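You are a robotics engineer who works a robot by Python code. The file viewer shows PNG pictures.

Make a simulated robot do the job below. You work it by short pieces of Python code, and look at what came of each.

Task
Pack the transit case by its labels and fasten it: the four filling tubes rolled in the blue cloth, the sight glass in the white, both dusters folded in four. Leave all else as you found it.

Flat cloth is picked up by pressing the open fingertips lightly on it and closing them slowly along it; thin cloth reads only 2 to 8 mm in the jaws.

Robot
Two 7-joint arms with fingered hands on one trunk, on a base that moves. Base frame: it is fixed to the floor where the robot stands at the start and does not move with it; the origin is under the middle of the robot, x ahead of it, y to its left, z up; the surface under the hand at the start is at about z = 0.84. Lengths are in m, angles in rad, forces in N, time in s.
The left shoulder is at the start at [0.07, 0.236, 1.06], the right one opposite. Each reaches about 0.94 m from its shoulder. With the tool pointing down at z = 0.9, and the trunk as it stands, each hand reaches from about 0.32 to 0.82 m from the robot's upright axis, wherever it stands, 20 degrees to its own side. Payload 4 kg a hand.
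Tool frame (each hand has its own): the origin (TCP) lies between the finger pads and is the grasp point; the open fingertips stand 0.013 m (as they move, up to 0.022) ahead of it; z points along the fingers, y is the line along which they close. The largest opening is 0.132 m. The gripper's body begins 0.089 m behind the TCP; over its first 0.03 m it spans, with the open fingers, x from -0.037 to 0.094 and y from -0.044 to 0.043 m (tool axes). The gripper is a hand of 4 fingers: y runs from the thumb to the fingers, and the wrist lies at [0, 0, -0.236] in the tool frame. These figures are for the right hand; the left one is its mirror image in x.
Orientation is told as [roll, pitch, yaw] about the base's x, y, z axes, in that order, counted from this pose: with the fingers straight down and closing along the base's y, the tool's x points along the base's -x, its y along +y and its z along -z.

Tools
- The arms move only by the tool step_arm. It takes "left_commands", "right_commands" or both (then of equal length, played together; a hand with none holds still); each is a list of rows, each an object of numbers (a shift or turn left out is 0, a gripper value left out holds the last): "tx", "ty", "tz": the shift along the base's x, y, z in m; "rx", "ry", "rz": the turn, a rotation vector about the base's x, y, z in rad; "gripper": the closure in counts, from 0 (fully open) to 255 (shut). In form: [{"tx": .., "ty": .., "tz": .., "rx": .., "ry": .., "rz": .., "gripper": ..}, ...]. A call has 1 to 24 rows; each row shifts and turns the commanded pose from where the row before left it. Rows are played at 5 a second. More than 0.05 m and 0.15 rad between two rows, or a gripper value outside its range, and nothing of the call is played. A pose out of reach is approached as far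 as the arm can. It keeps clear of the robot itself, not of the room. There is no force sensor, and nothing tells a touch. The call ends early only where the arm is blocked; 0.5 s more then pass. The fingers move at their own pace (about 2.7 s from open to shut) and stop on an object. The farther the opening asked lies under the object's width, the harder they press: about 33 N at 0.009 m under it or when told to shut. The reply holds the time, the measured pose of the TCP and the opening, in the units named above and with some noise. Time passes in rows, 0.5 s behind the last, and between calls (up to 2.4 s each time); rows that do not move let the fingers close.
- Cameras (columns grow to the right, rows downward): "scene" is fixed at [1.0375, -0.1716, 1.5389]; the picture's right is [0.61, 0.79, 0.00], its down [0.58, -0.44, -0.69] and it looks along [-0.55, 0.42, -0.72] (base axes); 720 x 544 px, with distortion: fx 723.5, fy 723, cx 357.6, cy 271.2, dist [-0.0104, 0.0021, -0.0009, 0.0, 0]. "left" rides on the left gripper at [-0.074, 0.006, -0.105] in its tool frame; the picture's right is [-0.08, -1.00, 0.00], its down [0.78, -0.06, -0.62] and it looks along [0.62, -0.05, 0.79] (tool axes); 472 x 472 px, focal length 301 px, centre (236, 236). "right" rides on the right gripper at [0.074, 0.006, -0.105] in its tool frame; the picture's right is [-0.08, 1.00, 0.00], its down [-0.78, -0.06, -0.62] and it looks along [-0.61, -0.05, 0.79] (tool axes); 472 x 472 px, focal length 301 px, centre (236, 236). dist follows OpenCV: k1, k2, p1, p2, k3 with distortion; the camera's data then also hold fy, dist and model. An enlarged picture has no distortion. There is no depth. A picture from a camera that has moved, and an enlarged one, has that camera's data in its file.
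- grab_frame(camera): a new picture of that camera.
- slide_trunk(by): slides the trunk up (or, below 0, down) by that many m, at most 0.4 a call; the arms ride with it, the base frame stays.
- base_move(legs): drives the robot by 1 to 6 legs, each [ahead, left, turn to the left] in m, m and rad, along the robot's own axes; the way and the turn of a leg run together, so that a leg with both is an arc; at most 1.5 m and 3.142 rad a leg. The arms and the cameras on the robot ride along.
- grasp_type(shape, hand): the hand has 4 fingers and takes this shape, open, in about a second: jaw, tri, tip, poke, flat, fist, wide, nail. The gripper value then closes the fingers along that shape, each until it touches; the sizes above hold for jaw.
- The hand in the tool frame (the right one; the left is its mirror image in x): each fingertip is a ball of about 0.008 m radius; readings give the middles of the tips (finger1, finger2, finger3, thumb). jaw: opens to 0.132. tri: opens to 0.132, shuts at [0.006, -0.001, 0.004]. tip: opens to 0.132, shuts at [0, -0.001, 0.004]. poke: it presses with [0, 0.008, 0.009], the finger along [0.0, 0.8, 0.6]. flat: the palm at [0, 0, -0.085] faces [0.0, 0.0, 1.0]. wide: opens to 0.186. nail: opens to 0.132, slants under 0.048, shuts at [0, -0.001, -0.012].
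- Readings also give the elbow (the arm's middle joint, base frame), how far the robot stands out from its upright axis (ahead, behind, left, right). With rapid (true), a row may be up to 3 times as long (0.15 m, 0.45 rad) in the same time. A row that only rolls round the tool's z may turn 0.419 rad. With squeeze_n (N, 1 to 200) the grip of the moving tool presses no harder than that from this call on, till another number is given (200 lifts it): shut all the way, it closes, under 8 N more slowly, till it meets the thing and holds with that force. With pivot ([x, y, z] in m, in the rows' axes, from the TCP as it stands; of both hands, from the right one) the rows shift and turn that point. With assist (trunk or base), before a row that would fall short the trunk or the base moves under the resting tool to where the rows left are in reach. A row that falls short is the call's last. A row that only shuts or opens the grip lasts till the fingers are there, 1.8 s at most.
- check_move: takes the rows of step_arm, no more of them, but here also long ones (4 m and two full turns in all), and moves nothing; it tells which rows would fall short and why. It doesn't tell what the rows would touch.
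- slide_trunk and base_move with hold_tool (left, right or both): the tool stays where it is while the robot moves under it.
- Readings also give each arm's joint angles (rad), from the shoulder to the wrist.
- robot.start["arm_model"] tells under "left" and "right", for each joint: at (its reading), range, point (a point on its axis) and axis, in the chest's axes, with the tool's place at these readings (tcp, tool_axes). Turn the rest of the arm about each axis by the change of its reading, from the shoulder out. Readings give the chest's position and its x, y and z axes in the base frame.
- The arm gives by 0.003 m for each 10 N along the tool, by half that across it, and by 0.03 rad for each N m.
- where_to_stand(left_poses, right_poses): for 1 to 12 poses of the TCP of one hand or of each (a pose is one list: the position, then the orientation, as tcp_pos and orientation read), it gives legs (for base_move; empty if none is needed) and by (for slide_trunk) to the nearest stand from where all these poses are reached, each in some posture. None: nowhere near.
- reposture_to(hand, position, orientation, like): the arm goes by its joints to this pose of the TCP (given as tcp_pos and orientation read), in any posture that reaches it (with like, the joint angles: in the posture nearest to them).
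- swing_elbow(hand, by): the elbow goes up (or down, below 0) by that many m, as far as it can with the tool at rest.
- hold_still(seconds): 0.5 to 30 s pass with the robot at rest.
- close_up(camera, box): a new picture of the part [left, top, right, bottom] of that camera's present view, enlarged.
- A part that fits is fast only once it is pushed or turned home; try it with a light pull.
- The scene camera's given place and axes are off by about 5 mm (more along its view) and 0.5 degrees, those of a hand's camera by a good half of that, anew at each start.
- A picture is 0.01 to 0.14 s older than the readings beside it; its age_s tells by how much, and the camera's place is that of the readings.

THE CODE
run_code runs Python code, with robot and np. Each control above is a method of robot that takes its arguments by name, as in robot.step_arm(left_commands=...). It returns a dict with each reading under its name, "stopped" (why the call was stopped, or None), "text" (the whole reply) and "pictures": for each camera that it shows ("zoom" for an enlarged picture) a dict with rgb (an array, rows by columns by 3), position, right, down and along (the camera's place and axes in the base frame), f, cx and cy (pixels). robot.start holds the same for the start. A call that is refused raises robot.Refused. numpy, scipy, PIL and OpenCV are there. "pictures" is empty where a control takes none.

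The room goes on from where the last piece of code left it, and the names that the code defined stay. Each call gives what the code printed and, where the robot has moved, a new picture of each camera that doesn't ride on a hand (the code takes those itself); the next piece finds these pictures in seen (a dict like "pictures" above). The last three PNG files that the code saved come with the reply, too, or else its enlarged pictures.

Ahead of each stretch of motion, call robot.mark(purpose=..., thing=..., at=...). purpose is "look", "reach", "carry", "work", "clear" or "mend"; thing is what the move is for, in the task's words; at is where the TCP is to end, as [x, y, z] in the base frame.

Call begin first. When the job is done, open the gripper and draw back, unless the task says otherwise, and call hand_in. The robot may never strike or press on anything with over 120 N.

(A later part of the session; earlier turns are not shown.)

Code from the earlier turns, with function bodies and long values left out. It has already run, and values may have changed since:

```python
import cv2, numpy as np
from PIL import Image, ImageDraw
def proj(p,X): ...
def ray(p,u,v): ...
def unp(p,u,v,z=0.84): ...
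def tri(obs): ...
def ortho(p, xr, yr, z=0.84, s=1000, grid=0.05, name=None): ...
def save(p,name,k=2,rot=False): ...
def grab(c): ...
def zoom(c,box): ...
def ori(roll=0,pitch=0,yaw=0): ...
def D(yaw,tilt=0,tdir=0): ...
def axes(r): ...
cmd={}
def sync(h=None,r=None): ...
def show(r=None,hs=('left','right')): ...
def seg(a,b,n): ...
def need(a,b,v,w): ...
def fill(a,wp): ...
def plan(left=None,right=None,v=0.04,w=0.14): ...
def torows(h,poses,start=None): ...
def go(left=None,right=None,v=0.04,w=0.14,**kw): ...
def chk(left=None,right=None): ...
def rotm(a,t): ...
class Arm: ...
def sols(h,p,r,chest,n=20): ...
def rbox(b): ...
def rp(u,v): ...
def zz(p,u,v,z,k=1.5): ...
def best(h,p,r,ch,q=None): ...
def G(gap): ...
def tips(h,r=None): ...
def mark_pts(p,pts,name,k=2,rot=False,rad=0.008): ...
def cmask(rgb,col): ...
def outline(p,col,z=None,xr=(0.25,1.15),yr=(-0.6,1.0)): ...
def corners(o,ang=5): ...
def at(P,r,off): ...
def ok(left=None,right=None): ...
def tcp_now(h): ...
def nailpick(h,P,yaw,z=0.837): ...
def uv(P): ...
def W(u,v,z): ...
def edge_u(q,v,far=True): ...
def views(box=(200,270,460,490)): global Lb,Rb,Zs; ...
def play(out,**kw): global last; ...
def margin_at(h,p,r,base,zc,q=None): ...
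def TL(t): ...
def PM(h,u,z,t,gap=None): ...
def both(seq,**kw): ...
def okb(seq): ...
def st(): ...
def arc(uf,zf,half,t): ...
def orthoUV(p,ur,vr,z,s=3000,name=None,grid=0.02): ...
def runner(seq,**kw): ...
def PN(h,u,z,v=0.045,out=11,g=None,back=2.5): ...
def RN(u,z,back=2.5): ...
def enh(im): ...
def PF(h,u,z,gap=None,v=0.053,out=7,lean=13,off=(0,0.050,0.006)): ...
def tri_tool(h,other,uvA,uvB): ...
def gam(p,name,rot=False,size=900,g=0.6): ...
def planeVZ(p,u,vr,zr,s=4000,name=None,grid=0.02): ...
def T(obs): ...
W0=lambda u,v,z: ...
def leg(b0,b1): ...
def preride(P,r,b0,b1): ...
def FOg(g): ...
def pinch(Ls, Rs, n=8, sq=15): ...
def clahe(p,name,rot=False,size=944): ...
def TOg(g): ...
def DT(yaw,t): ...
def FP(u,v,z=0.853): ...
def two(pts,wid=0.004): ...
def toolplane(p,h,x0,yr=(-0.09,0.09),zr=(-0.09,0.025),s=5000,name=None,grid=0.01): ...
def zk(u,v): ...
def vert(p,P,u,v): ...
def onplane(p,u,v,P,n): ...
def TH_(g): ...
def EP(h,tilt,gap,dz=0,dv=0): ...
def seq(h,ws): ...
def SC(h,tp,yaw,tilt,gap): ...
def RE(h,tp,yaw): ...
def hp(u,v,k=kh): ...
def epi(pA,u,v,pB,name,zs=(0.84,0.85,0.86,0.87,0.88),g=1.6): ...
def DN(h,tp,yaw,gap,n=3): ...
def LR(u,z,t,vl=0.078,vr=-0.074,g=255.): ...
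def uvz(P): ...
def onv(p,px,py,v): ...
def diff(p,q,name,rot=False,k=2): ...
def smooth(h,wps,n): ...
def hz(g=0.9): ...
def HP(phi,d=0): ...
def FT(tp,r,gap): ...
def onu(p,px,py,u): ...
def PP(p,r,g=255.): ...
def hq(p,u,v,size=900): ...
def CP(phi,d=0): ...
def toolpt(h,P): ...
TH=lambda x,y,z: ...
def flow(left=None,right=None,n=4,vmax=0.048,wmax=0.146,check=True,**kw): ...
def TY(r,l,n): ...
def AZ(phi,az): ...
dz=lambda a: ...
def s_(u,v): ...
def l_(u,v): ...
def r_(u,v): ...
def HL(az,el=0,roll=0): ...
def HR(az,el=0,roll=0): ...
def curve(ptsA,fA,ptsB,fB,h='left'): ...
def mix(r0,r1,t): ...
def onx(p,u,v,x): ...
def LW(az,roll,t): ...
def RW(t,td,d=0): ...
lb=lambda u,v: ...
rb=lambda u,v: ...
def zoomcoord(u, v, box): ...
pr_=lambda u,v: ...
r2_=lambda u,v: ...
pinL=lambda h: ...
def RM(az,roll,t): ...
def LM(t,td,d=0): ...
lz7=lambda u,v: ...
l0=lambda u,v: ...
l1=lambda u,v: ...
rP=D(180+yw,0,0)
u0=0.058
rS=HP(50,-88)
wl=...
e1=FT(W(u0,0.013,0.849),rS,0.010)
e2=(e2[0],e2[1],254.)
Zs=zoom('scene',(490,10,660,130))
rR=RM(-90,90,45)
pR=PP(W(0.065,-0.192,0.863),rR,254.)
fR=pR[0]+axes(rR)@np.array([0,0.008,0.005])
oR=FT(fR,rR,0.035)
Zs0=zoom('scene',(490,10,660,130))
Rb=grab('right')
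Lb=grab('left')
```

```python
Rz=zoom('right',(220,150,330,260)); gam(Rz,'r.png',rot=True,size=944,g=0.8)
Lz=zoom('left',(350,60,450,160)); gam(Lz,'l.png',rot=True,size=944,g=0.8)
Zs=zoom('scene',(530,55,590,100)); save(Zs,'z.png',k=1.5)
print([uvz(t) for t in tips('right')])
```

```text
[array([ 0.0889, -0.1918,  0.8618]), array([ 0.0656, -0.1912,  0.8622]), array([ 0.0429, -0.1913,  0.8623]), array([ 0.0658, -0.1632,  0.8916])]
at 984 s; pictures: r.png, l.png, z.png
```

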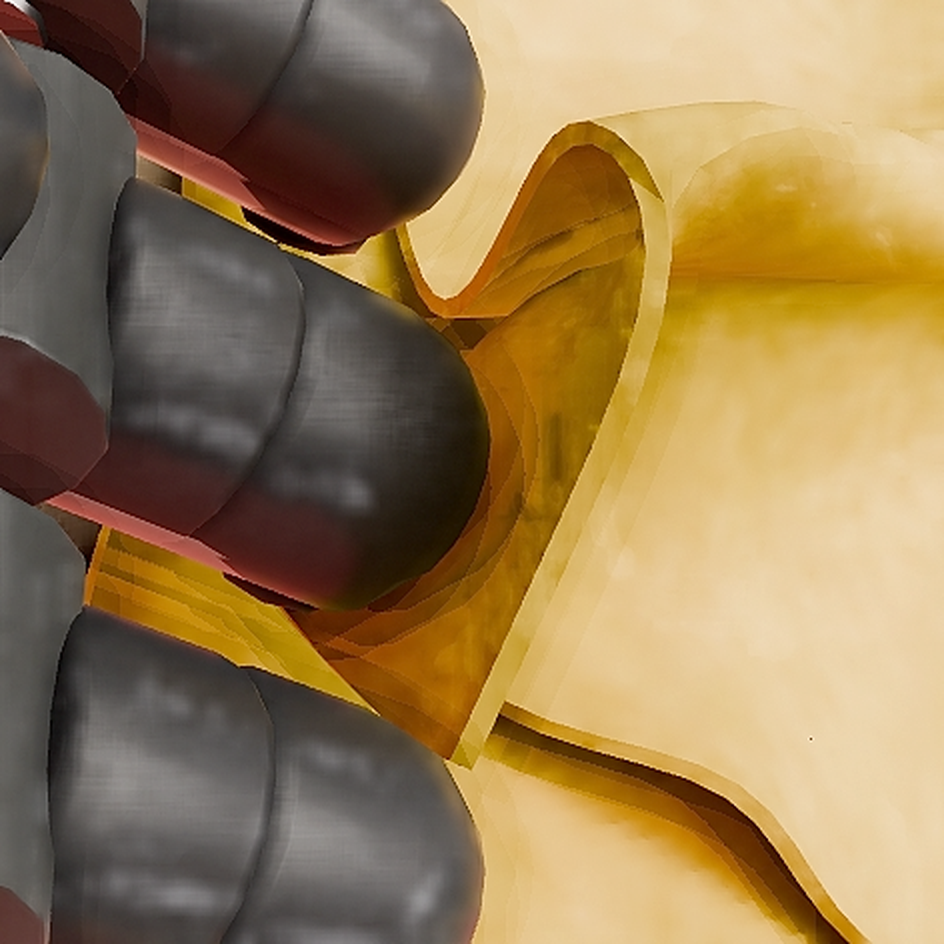

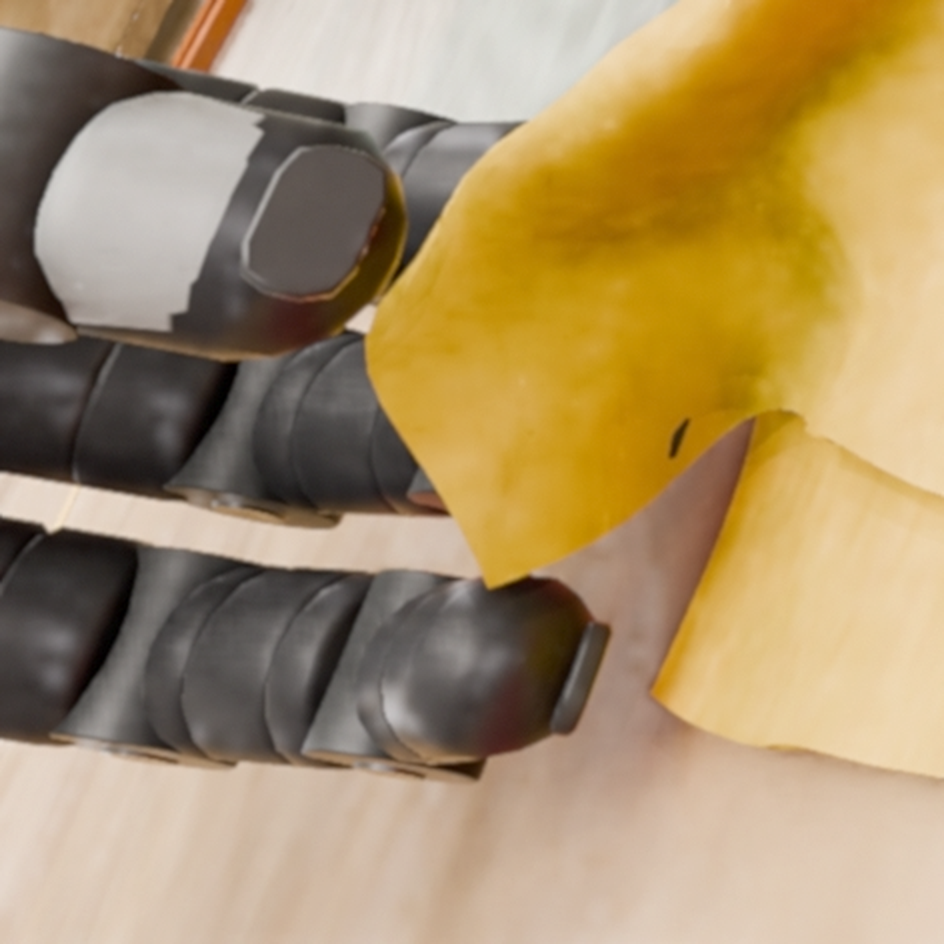

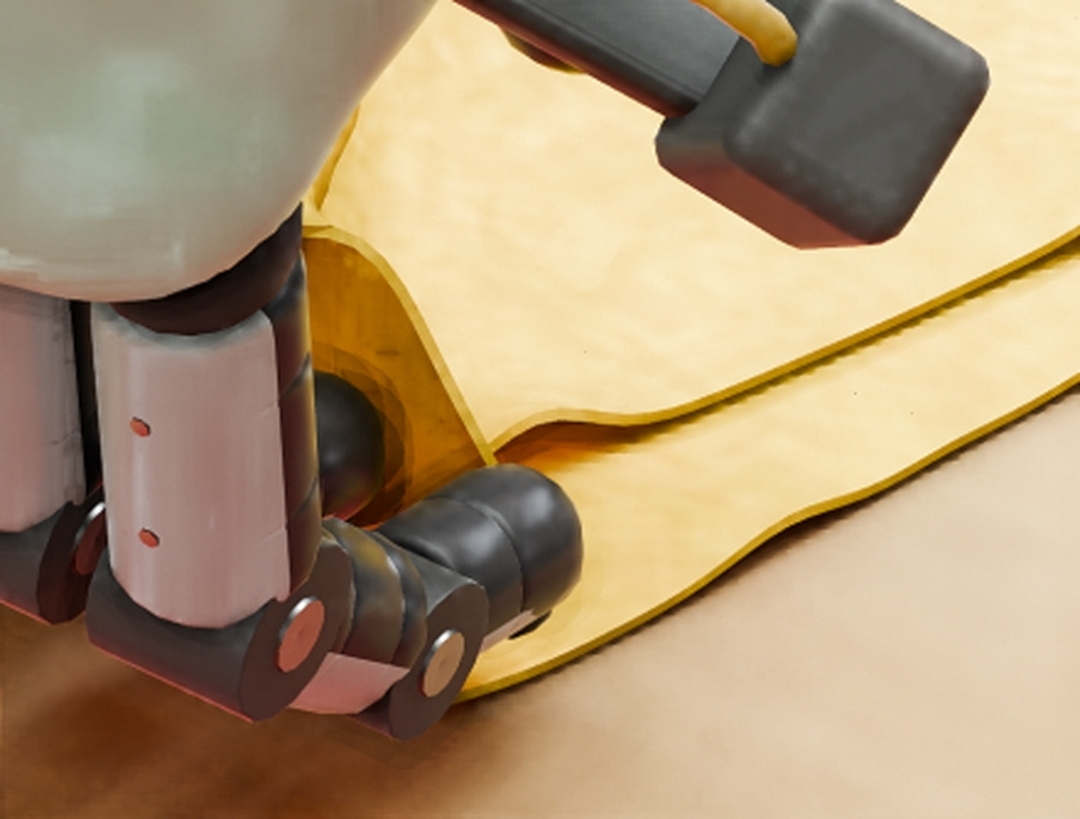

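```python
f1=W(0.068,-0.188,0.8565)
a=FT(f1,rR,0.02); e=FT(f1,rR,0.0); e=(e[0],e[1],254.)
play({'right':seq('right',[(a,2),(e,3),(e,2)])},squeeze_n=15)
print(uvz(pinL('right')))
Rz=zoom('right',(170,150,310,290)); gam(Rz,'r0.png',rot=True,size=700,g=0.8)
rR2=RM(-100,90,40)
flow(None,[PP(W(0.076,-0.192,0.868),rR,254.),PP(W(0.084,-0.200,0.865),rR,254.)],n=6)
print(uvz(pinL('right')))
Zs=zoom('scene',(490,10,660,130)); save(Zs,'z.png',k=1.5)
Lb=grab('left'); save(Lb,'l.png',rot=True)
Rb=grab('right'); save(Rb,'r.png',rot=True)
```

```text
[ 0.0684 -0.1818  0.8634]
[ 0.0848 -0.199   0.8651]
at 988 s; pictures: scene, z.png, l.png, r.png
```

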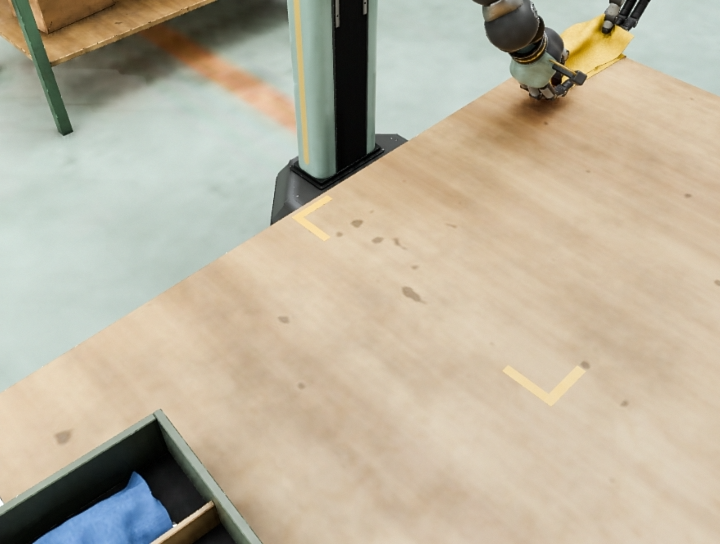

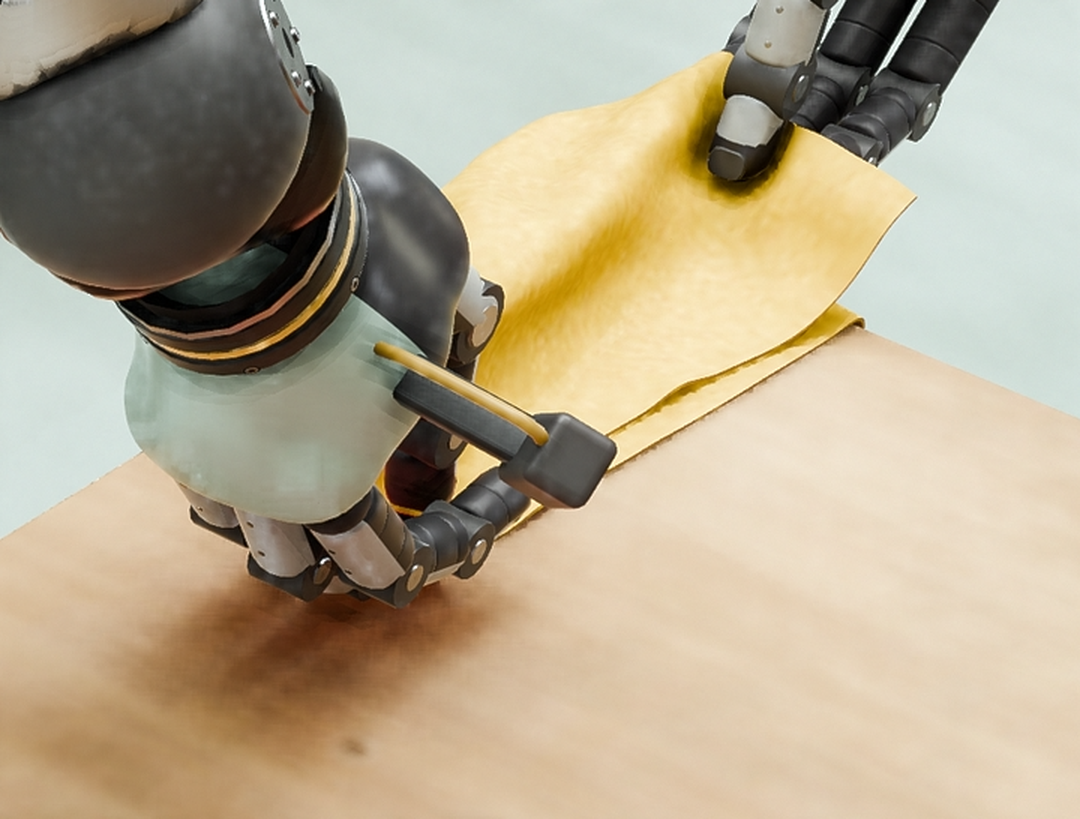

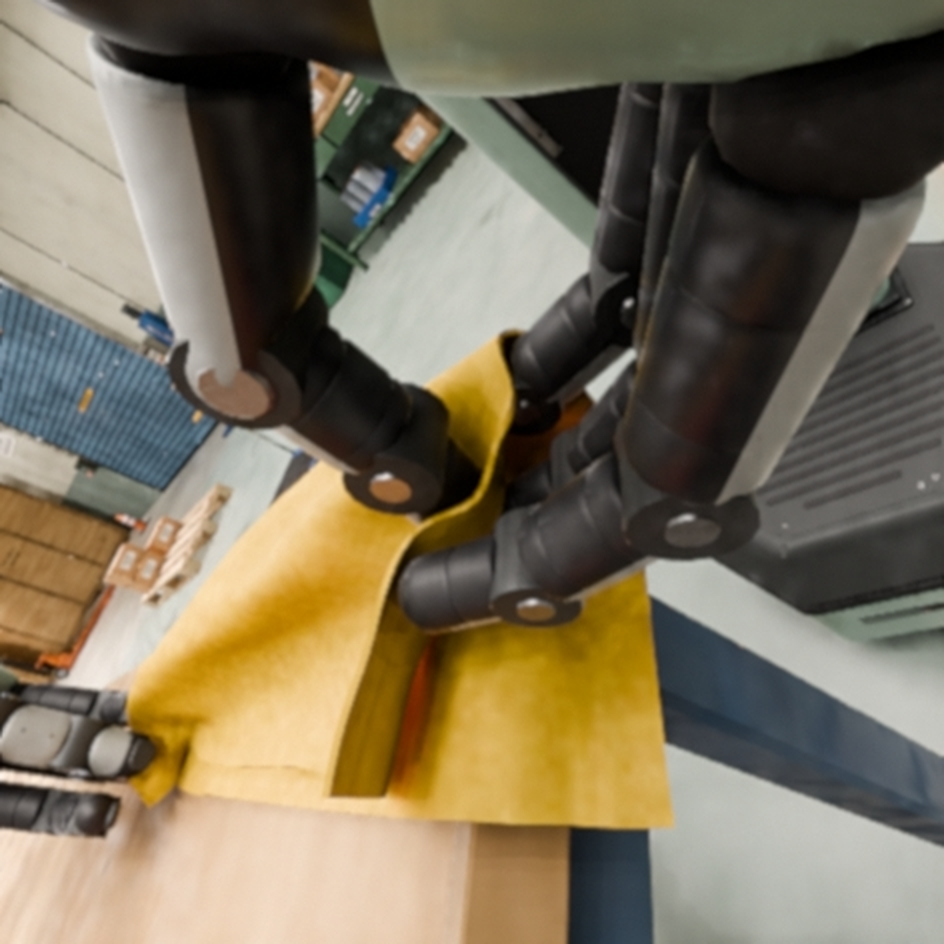

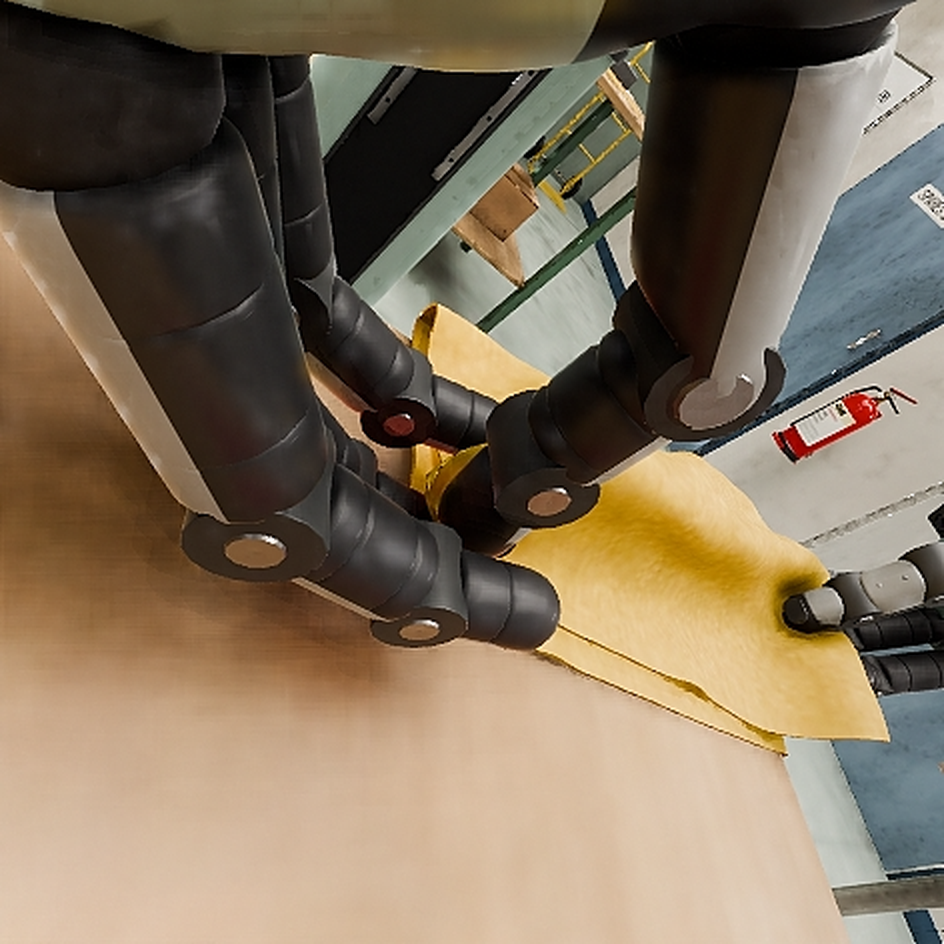

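```python
show()
S=grab('scene'); Image.fromarray(S['rgb']).resize((1440,1088),Image.BICUBIC).save('a.png')
Lz=grab('left');Rz=grab('right')
print(Lz['rgb'].shape)
Image.fromarray(np.hstack([Lz['rgb'],Rz['rgb']])).resize((1888,944),Image.BICUBIC).save('b.png')
```

```text
t 988.1 stopped None
  left [0.3102 0.9859 0.8662] [-50.2   0.1  10.8] gap 0.0001 err [0.0005 0.0001 0.0016] q [1.328, 0.808, -2.056, 1.532, -0.257, 0.466, -2.251]
  right [0.3773 0.7616 0.8679] [ -44.9    0.1 -172.6] gap 0.0001 err [0.0007 0.0011 0.0001] q [1.368, 0.714, -2.021, 1.37, -0.424, 0.548, -2.321]
(472, 472, 3)
at 988 s; pictures: a.png, b.png
```

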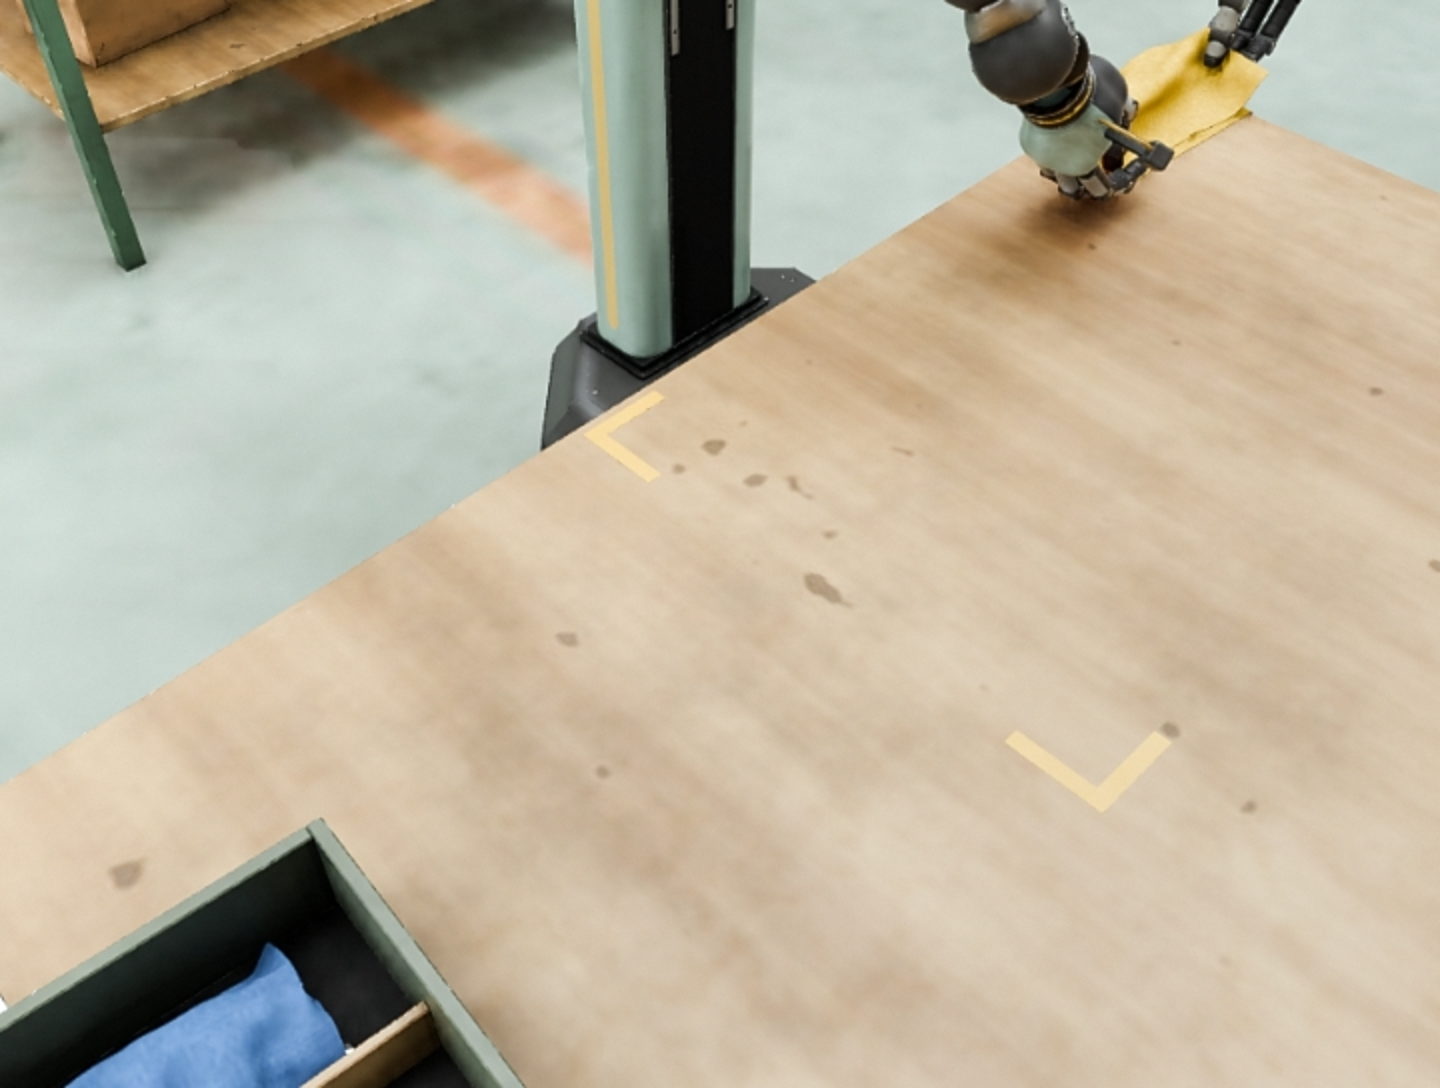

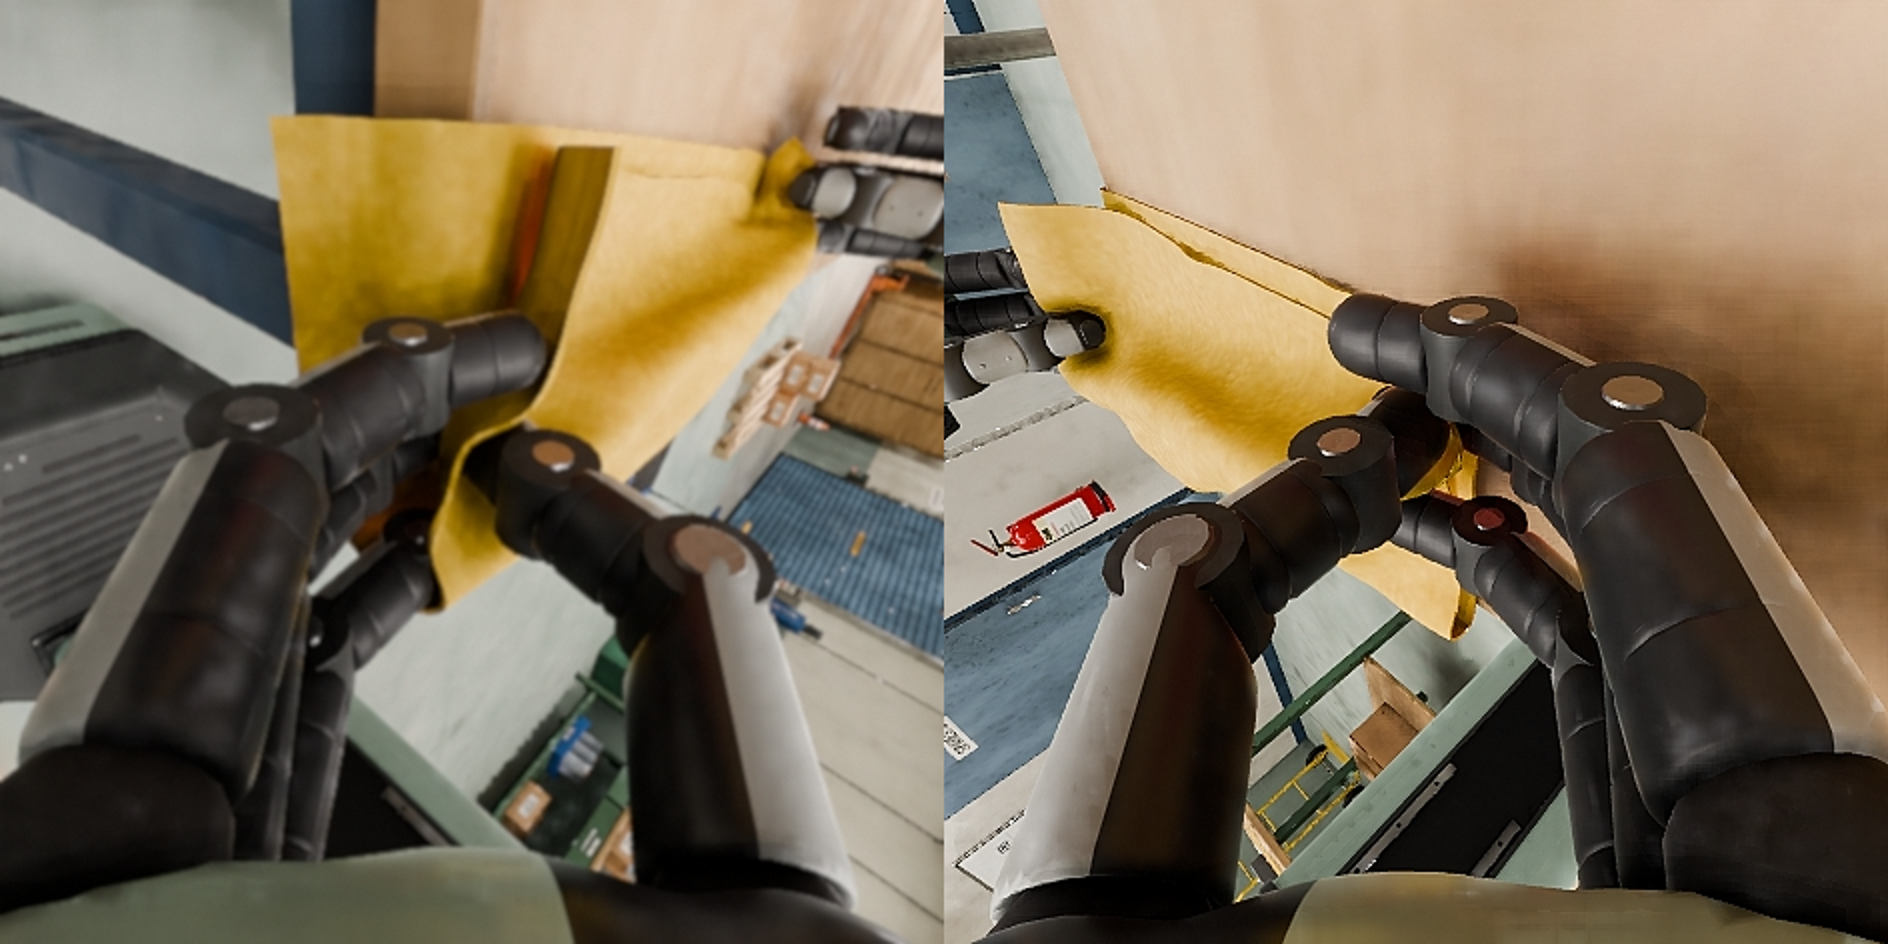

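```python
rR=cmd['right'][1]
tp=tips('right'); print([uvz(t) for t in tp]); print([uvz(t) for t in tips('left')])
f0=cmd['right'][0]+axes(rR)@np.array([0,0.008,0.005]); print(uvz(f0))
u0,v0,z0=uvz(f0)
ws=[(FT(W(u0+0.001,v0,z0-0.001),rR,0.018),2),(FT(W(u0+0.002,v0-0.004,z0-0.002),rR,0.036),3),(FT(W(u0+0.008,v0-0.025,z0-0.002),rR,0.036),3),(FT(W(u0+0.008,v0-0.05,z0+0.015),rR,0.036),2)]
print(ok(None,[w for w,n in ws]))
robot.mark(purpose='clear',thing='yellow duster',at=list(map(float,ws[-1][0][0])))
play({'right':seq('right',ws)}); show()
views((500,0,680,136))
```

```text
[array([ 0.1079, -0.1959,  0.8701]), array([ 0.0848, -0.2054,  0.8542]), array([ 0.0614, -0.1984,  0.868 ]), array([ 0.0843, -0.1994,  0.8663])]
[array([0.0703, 0.0262, 0.869 ]), array([0.0463, 0.0288, 0.8542]), array([0.0238, 0.022 , 0.8714]), array([0.0463, 0.024 , 0.8674])]
[ 0.084  -0.2049  0.8586]
True
t 990.5 stopped None
  left [0.3101 0.9858 0.8662] [-50.2   0.1  10.8] gap 0.0001 err [0.0004 0.     0.0016] q [1.328, 0.808, -2.056, 1.532, -0.257, 0.466, -2.251]
  right [0.3895 0.7249 0.8975] [ -44.9    0.1 -172.7] gap 0.0368 err [0.0003 0.0003 0.002 ] q [1.438, 0.782, -2.035, 1.381, -0.475, 0.614, -2.347]
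at 991 s; pictures: scene, r.png, l.png, z.png
```

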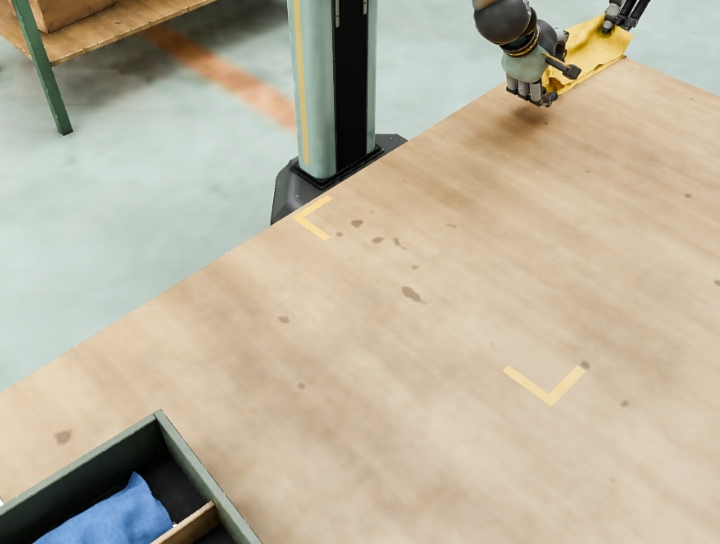

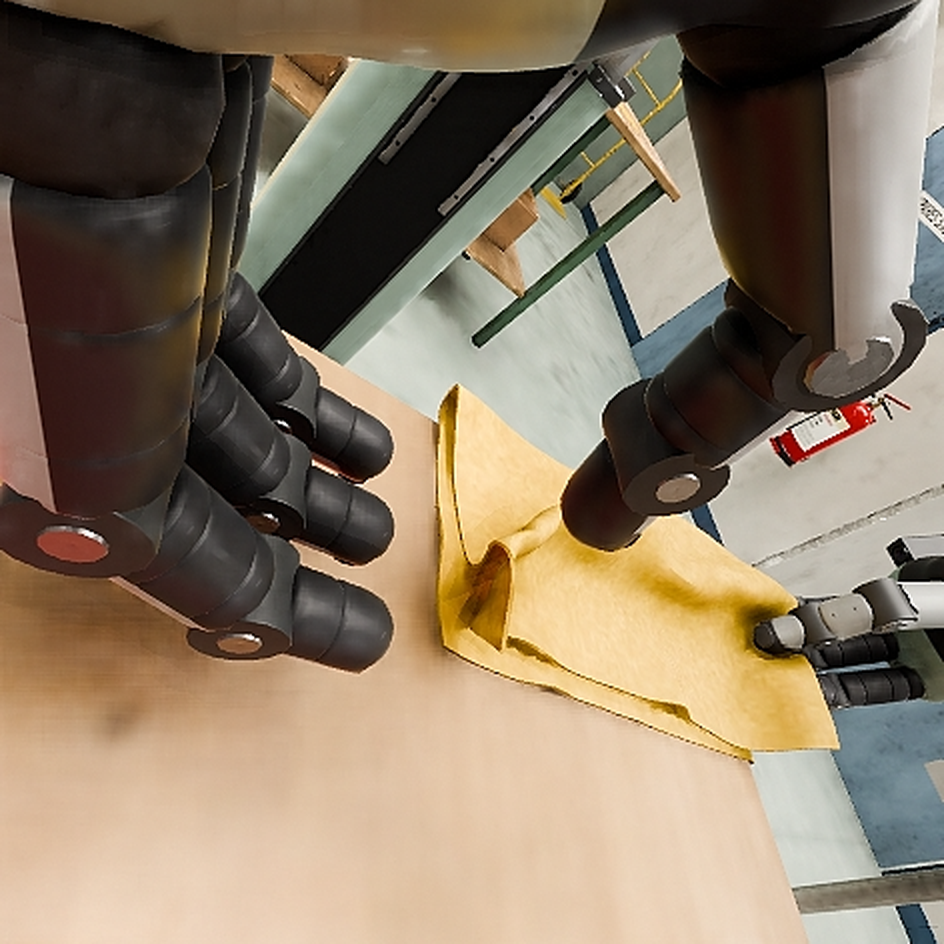

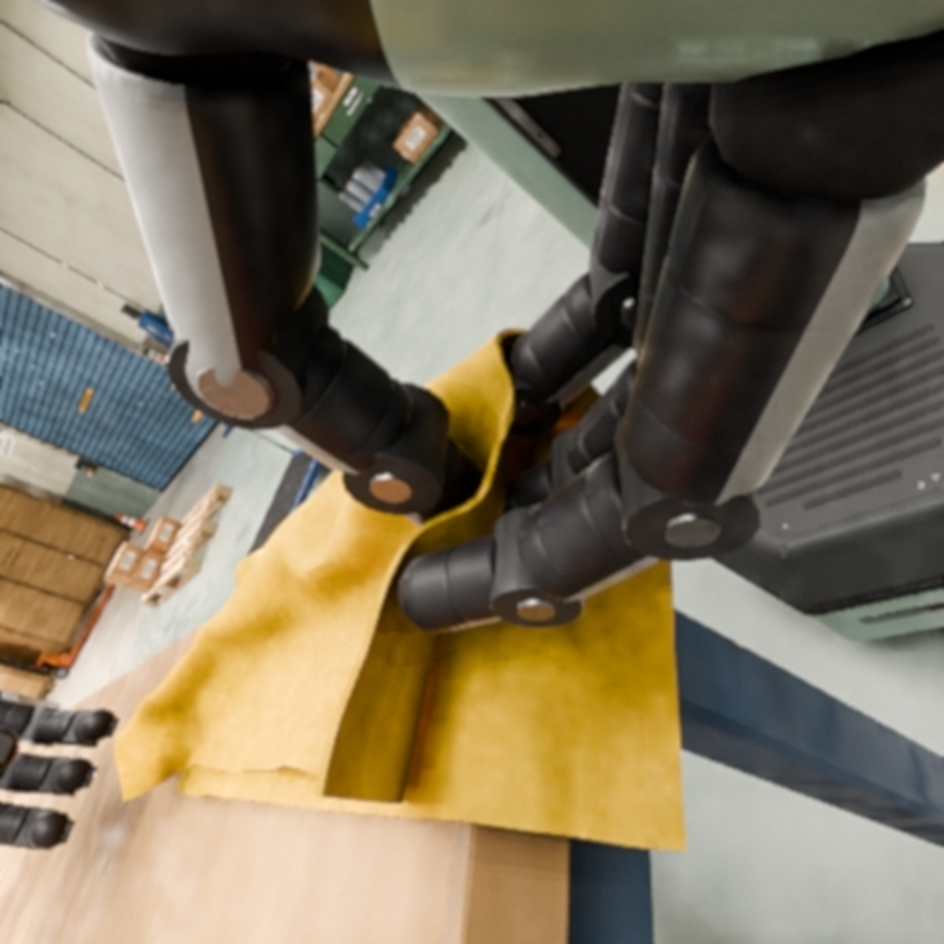

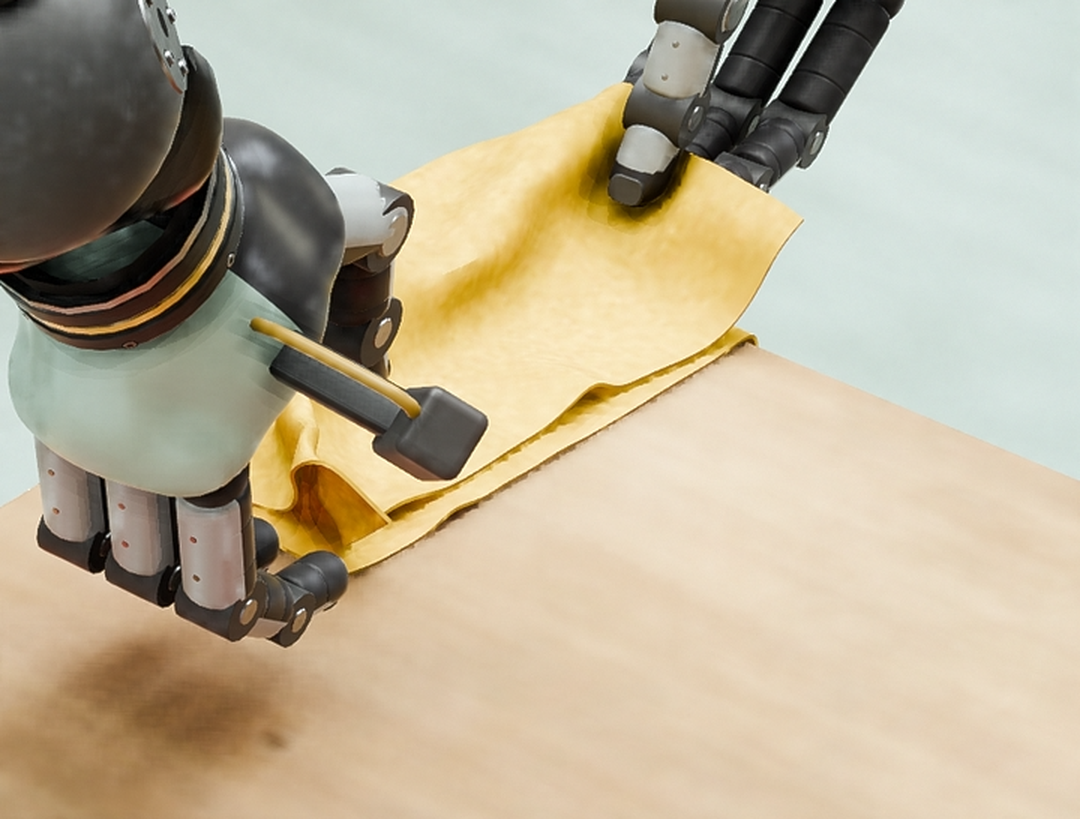

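```python
Rz=Rb;Lz=Lb
c=T([s_(390,520),r_(503,650),l_(125,800)])
a=T([s_(305,462),r_(497,541)])
f=T([s_(295,505),r_(470,565)])
print('bottom far-right',uvz(unp(*r_(443,645),0.84)),uvz(unp(*s_(350,573),0.84)))
for p in [(440,560),(437,480),(437,420),(490,672),(560,693),(650,725),(752,763)]: print(p,uvz(unp(*r_(*p),0.84)))
for p in [(512,640),(560,668),(640,697),(690,720)]: print('top',p,uvz(unp(*r_(*p),0.845)))
z1=zoom('right',(200,110,290,200)); save(z1,'z1.png',k=2,rot=True)
```

```text
[0.3929 0.7708 0.8603] [ 0.1014 -0.1947] [0.0016 0.0028 0.0018]
[0.3595 0.7693 0.862 ] [ 0.0681 -0.192 ] [0.0007 0.0007]
[0.3541 0.7773 0.8416] [ 0.0638 -0.1833] [0.0012 0.0012]
bottom far-right [ 0.0966 -0.1973  0.84  ] [ 0.0933 -0.1984  0.84  ]
(440, 560) [ 0.0671 -0.1969  0.84  ]
(437, 480) [ 0.0334 -0.1964  0.84  ]
(437, 420) [ 0.0023 -0.1947  0.84  ]
(490, 672) [ 0.1008 -0.1773  0.84  ]
(560, 693) [ 0.1011 -0.1417  0.84  ]
(650, 725) [ 0.1037 -0.0835  0.84  ]
(752, 763) [0.1088 0.0079 0.84  ]
top (512, 640) [ 0.0903 -0.1706  0.845 ]
top (560, 668) [ 0.0947 -0.1462  0.845 ]
top (640, 697) [ 0.096  -0.0953  0.845 ]
top (690, 720) [ 0.0992 -0.0569  0.845 ]
at 991 s; pictures: z1.png
```

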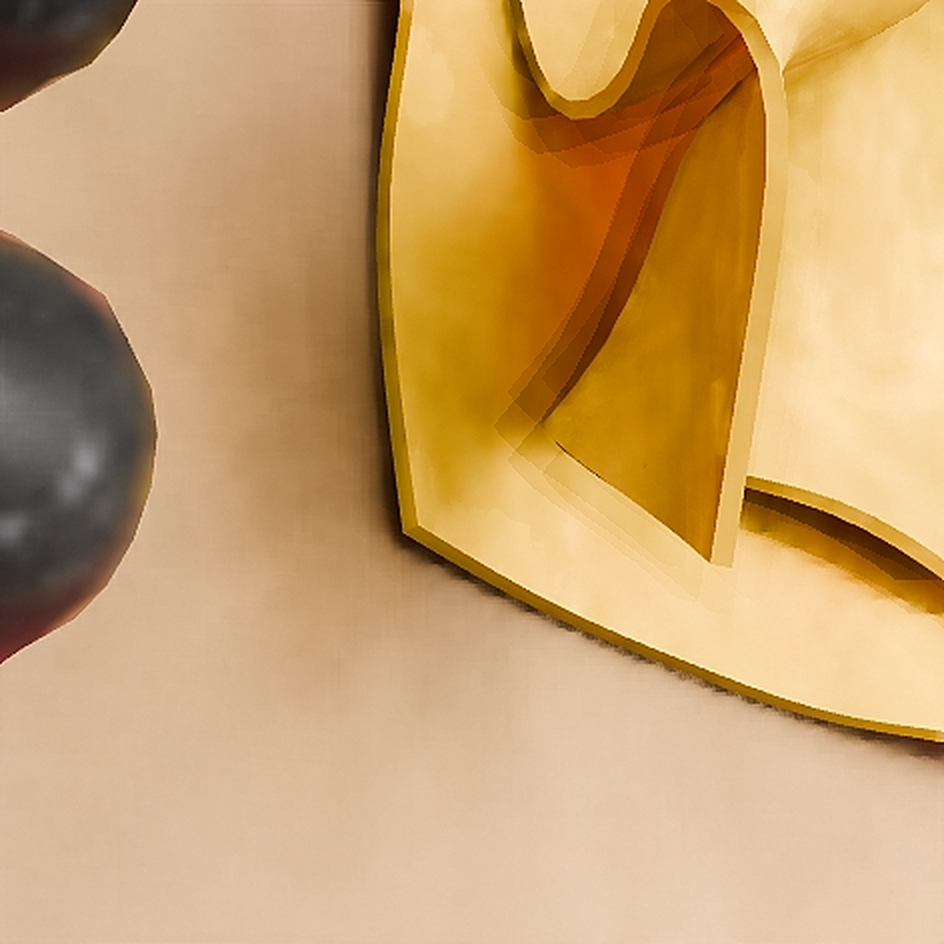

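```python
r8=RM(-90,90,10)
print(axes(r8).round(2))
g=0.036
w1=FT(W(0.07,-0.215,0.895),RM(-90,90,27),g)
w2=FT(W(0.050,-0.178,0.878),r8,g)
w3=FT(W(0.056,-0.179,0.862),r8,g)
w4=FT(W(0.068,-0.182,0.8495),r8,g)
print(ok(None,[w1,w2,w3,w4]))
robot.mark(purpose='mend',thing='yellow duster',at=list(map(float,w4[0])))
play({'right':seq('right',[(w1,3),(w2,3),(w3,2),(w4,3)])}); show()
print([uvz(t) for t in tips('right')])
views((500,0,680,136))
```

```text
[[ 0.99  0.12 -0.02]
 [ 0.13 -0.98  0.17]
 [-0.   -0.17 -0.98]]
True
t 993.3 stopped None
  left [0.3096 0.9863 0.8644] [-50.2   0.1  10.8] gap 0.0001 err [-0.0001  0.0005 -0.0002] q [1.326, 0.806, -2.056, 1.527, -0.255, 0.466, -2.251]
  right [0.3545 0.804  0.8599] [  -9.9    0.3 -172.8] gap 0.0371 err [-0.0005  0.0003  0.001 ] q [1.571, 0.34, -2.131, 1.463, -0.852, 0.12, -1.991]
[array([ 0.0908, -0.181 ,  0.8512]), array([ 0.0674, -0.1811,  0.8511]), array([ 0.045 , -0.182 ,  0.8501]), array([ 0.0677, -0.1287,  0.8617])]
at 993 s; pictures: scene, r.png, l.png, z.png
```

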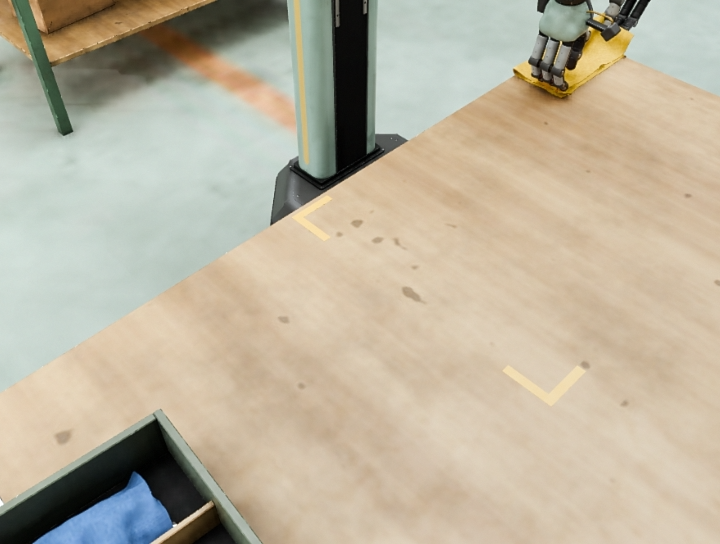

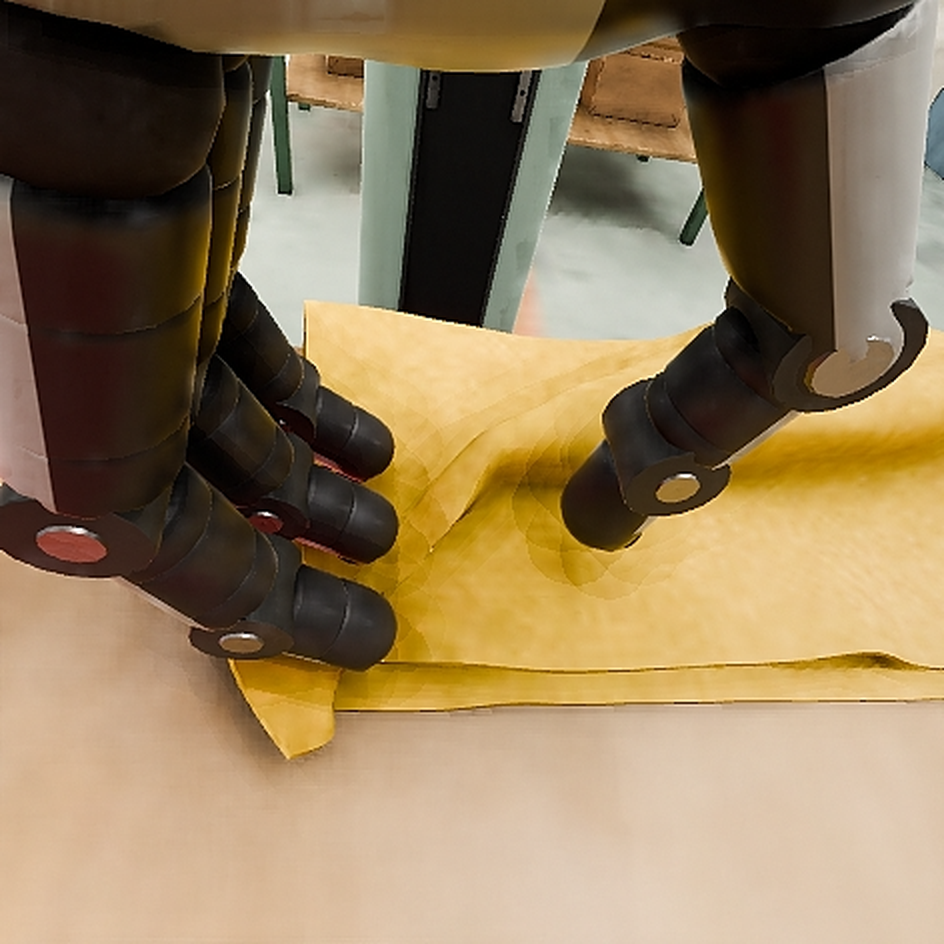

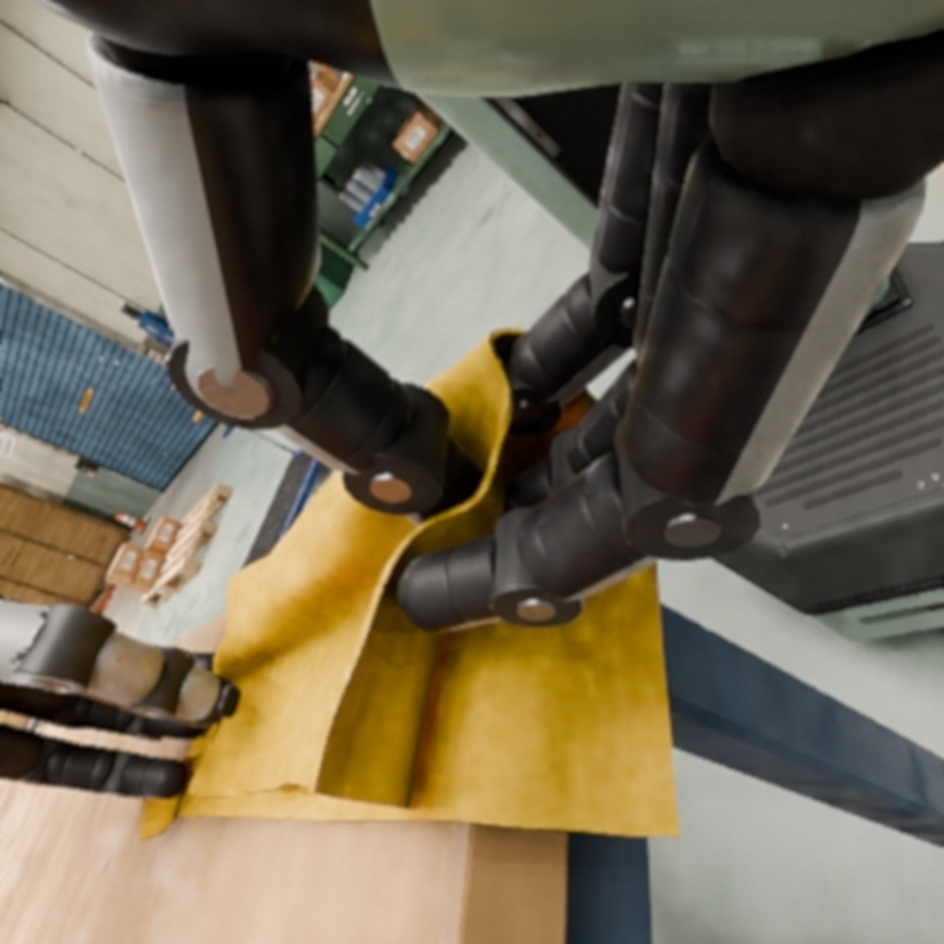

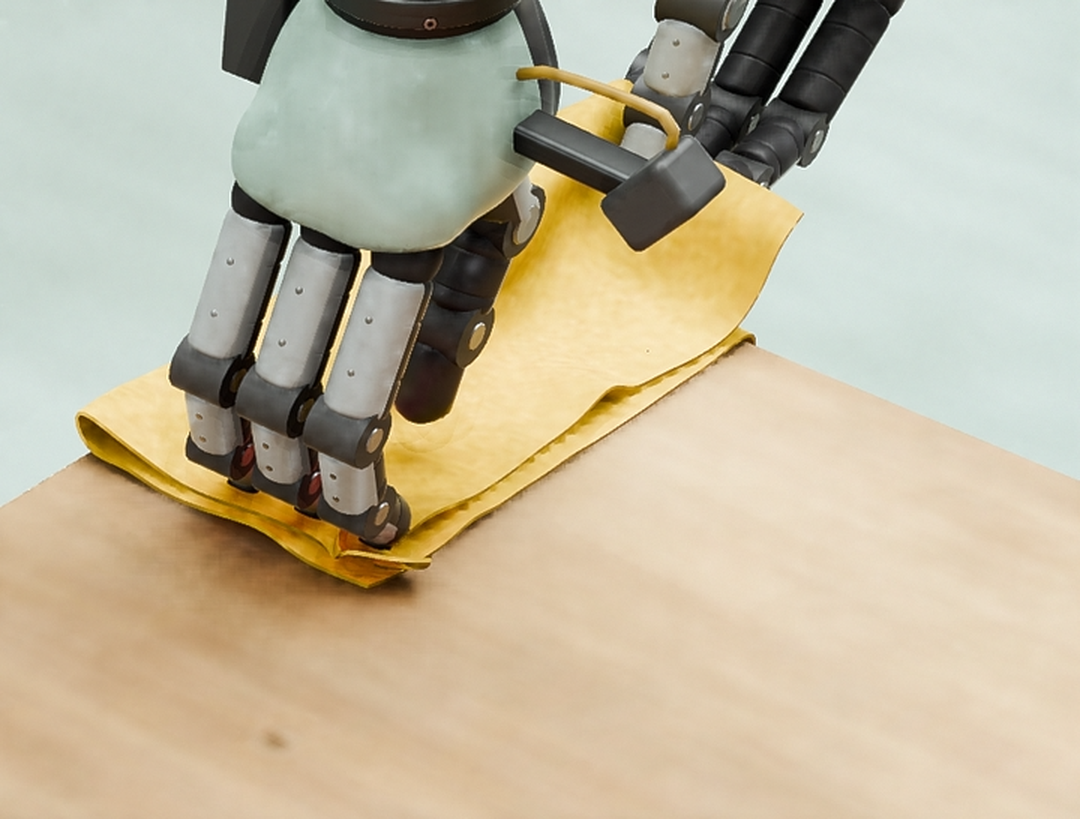

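```python
rL=cmd['left'][1]
fl=uvz(cmd['left'][0]+axes(rL)@np.array([0,0.008,0.005])); print(fl)
r48=HP(48,-88)
L=[(FT(W(0.046,fl[1],fl[2]),rL,0.02),2),(FT(W(0.046,fl[1]+0.004,fl[2]-0.003),rL,0.04),2),(FT(W(0.046,0.056,0.845),r48,0.056),3),(FT(W(0.046,0.062,0.82),r48,0.056),2)]
Rr=[(cmd['right'],4),(FT(W(0.069,-0.202,0.8495),r8,g),5)]
print(ok([w for w,n in L],[Rr[0][0],Rr[0][0],Rr[1][0],Rr[1][0]]))
robot.mark(purpose='work',thing='yellow duster',at=list(map(float,Rr[1][0][0])))
play({'left':seq('left',L),'right':seq('right',Rr)}); show()
views((500,0,680,136))
```

```text
[0.0457 0.0304 0.8552]
True
t 995.6 stopped None
  left [0.3098 0.9966 0.8482] [-48.2   0.    8.8] gap 0.0532 err [ 0.0008 -0.0018 -0.0019] q [1.321, 0.78, -2.077, 1.47, -0.278, 0.497, -2.295]
  right [0.3613 0.7868 0.8615] [  -9.8    0.5 -172.6] gap 0.0378 err [0.0028 0.0028 0.0026] q [1.58, 0.382, -2.14, 1.48, -0.845, 0.122, -2.018]
at 996 s; pictures: scene, r.png, l.png, z.png
```

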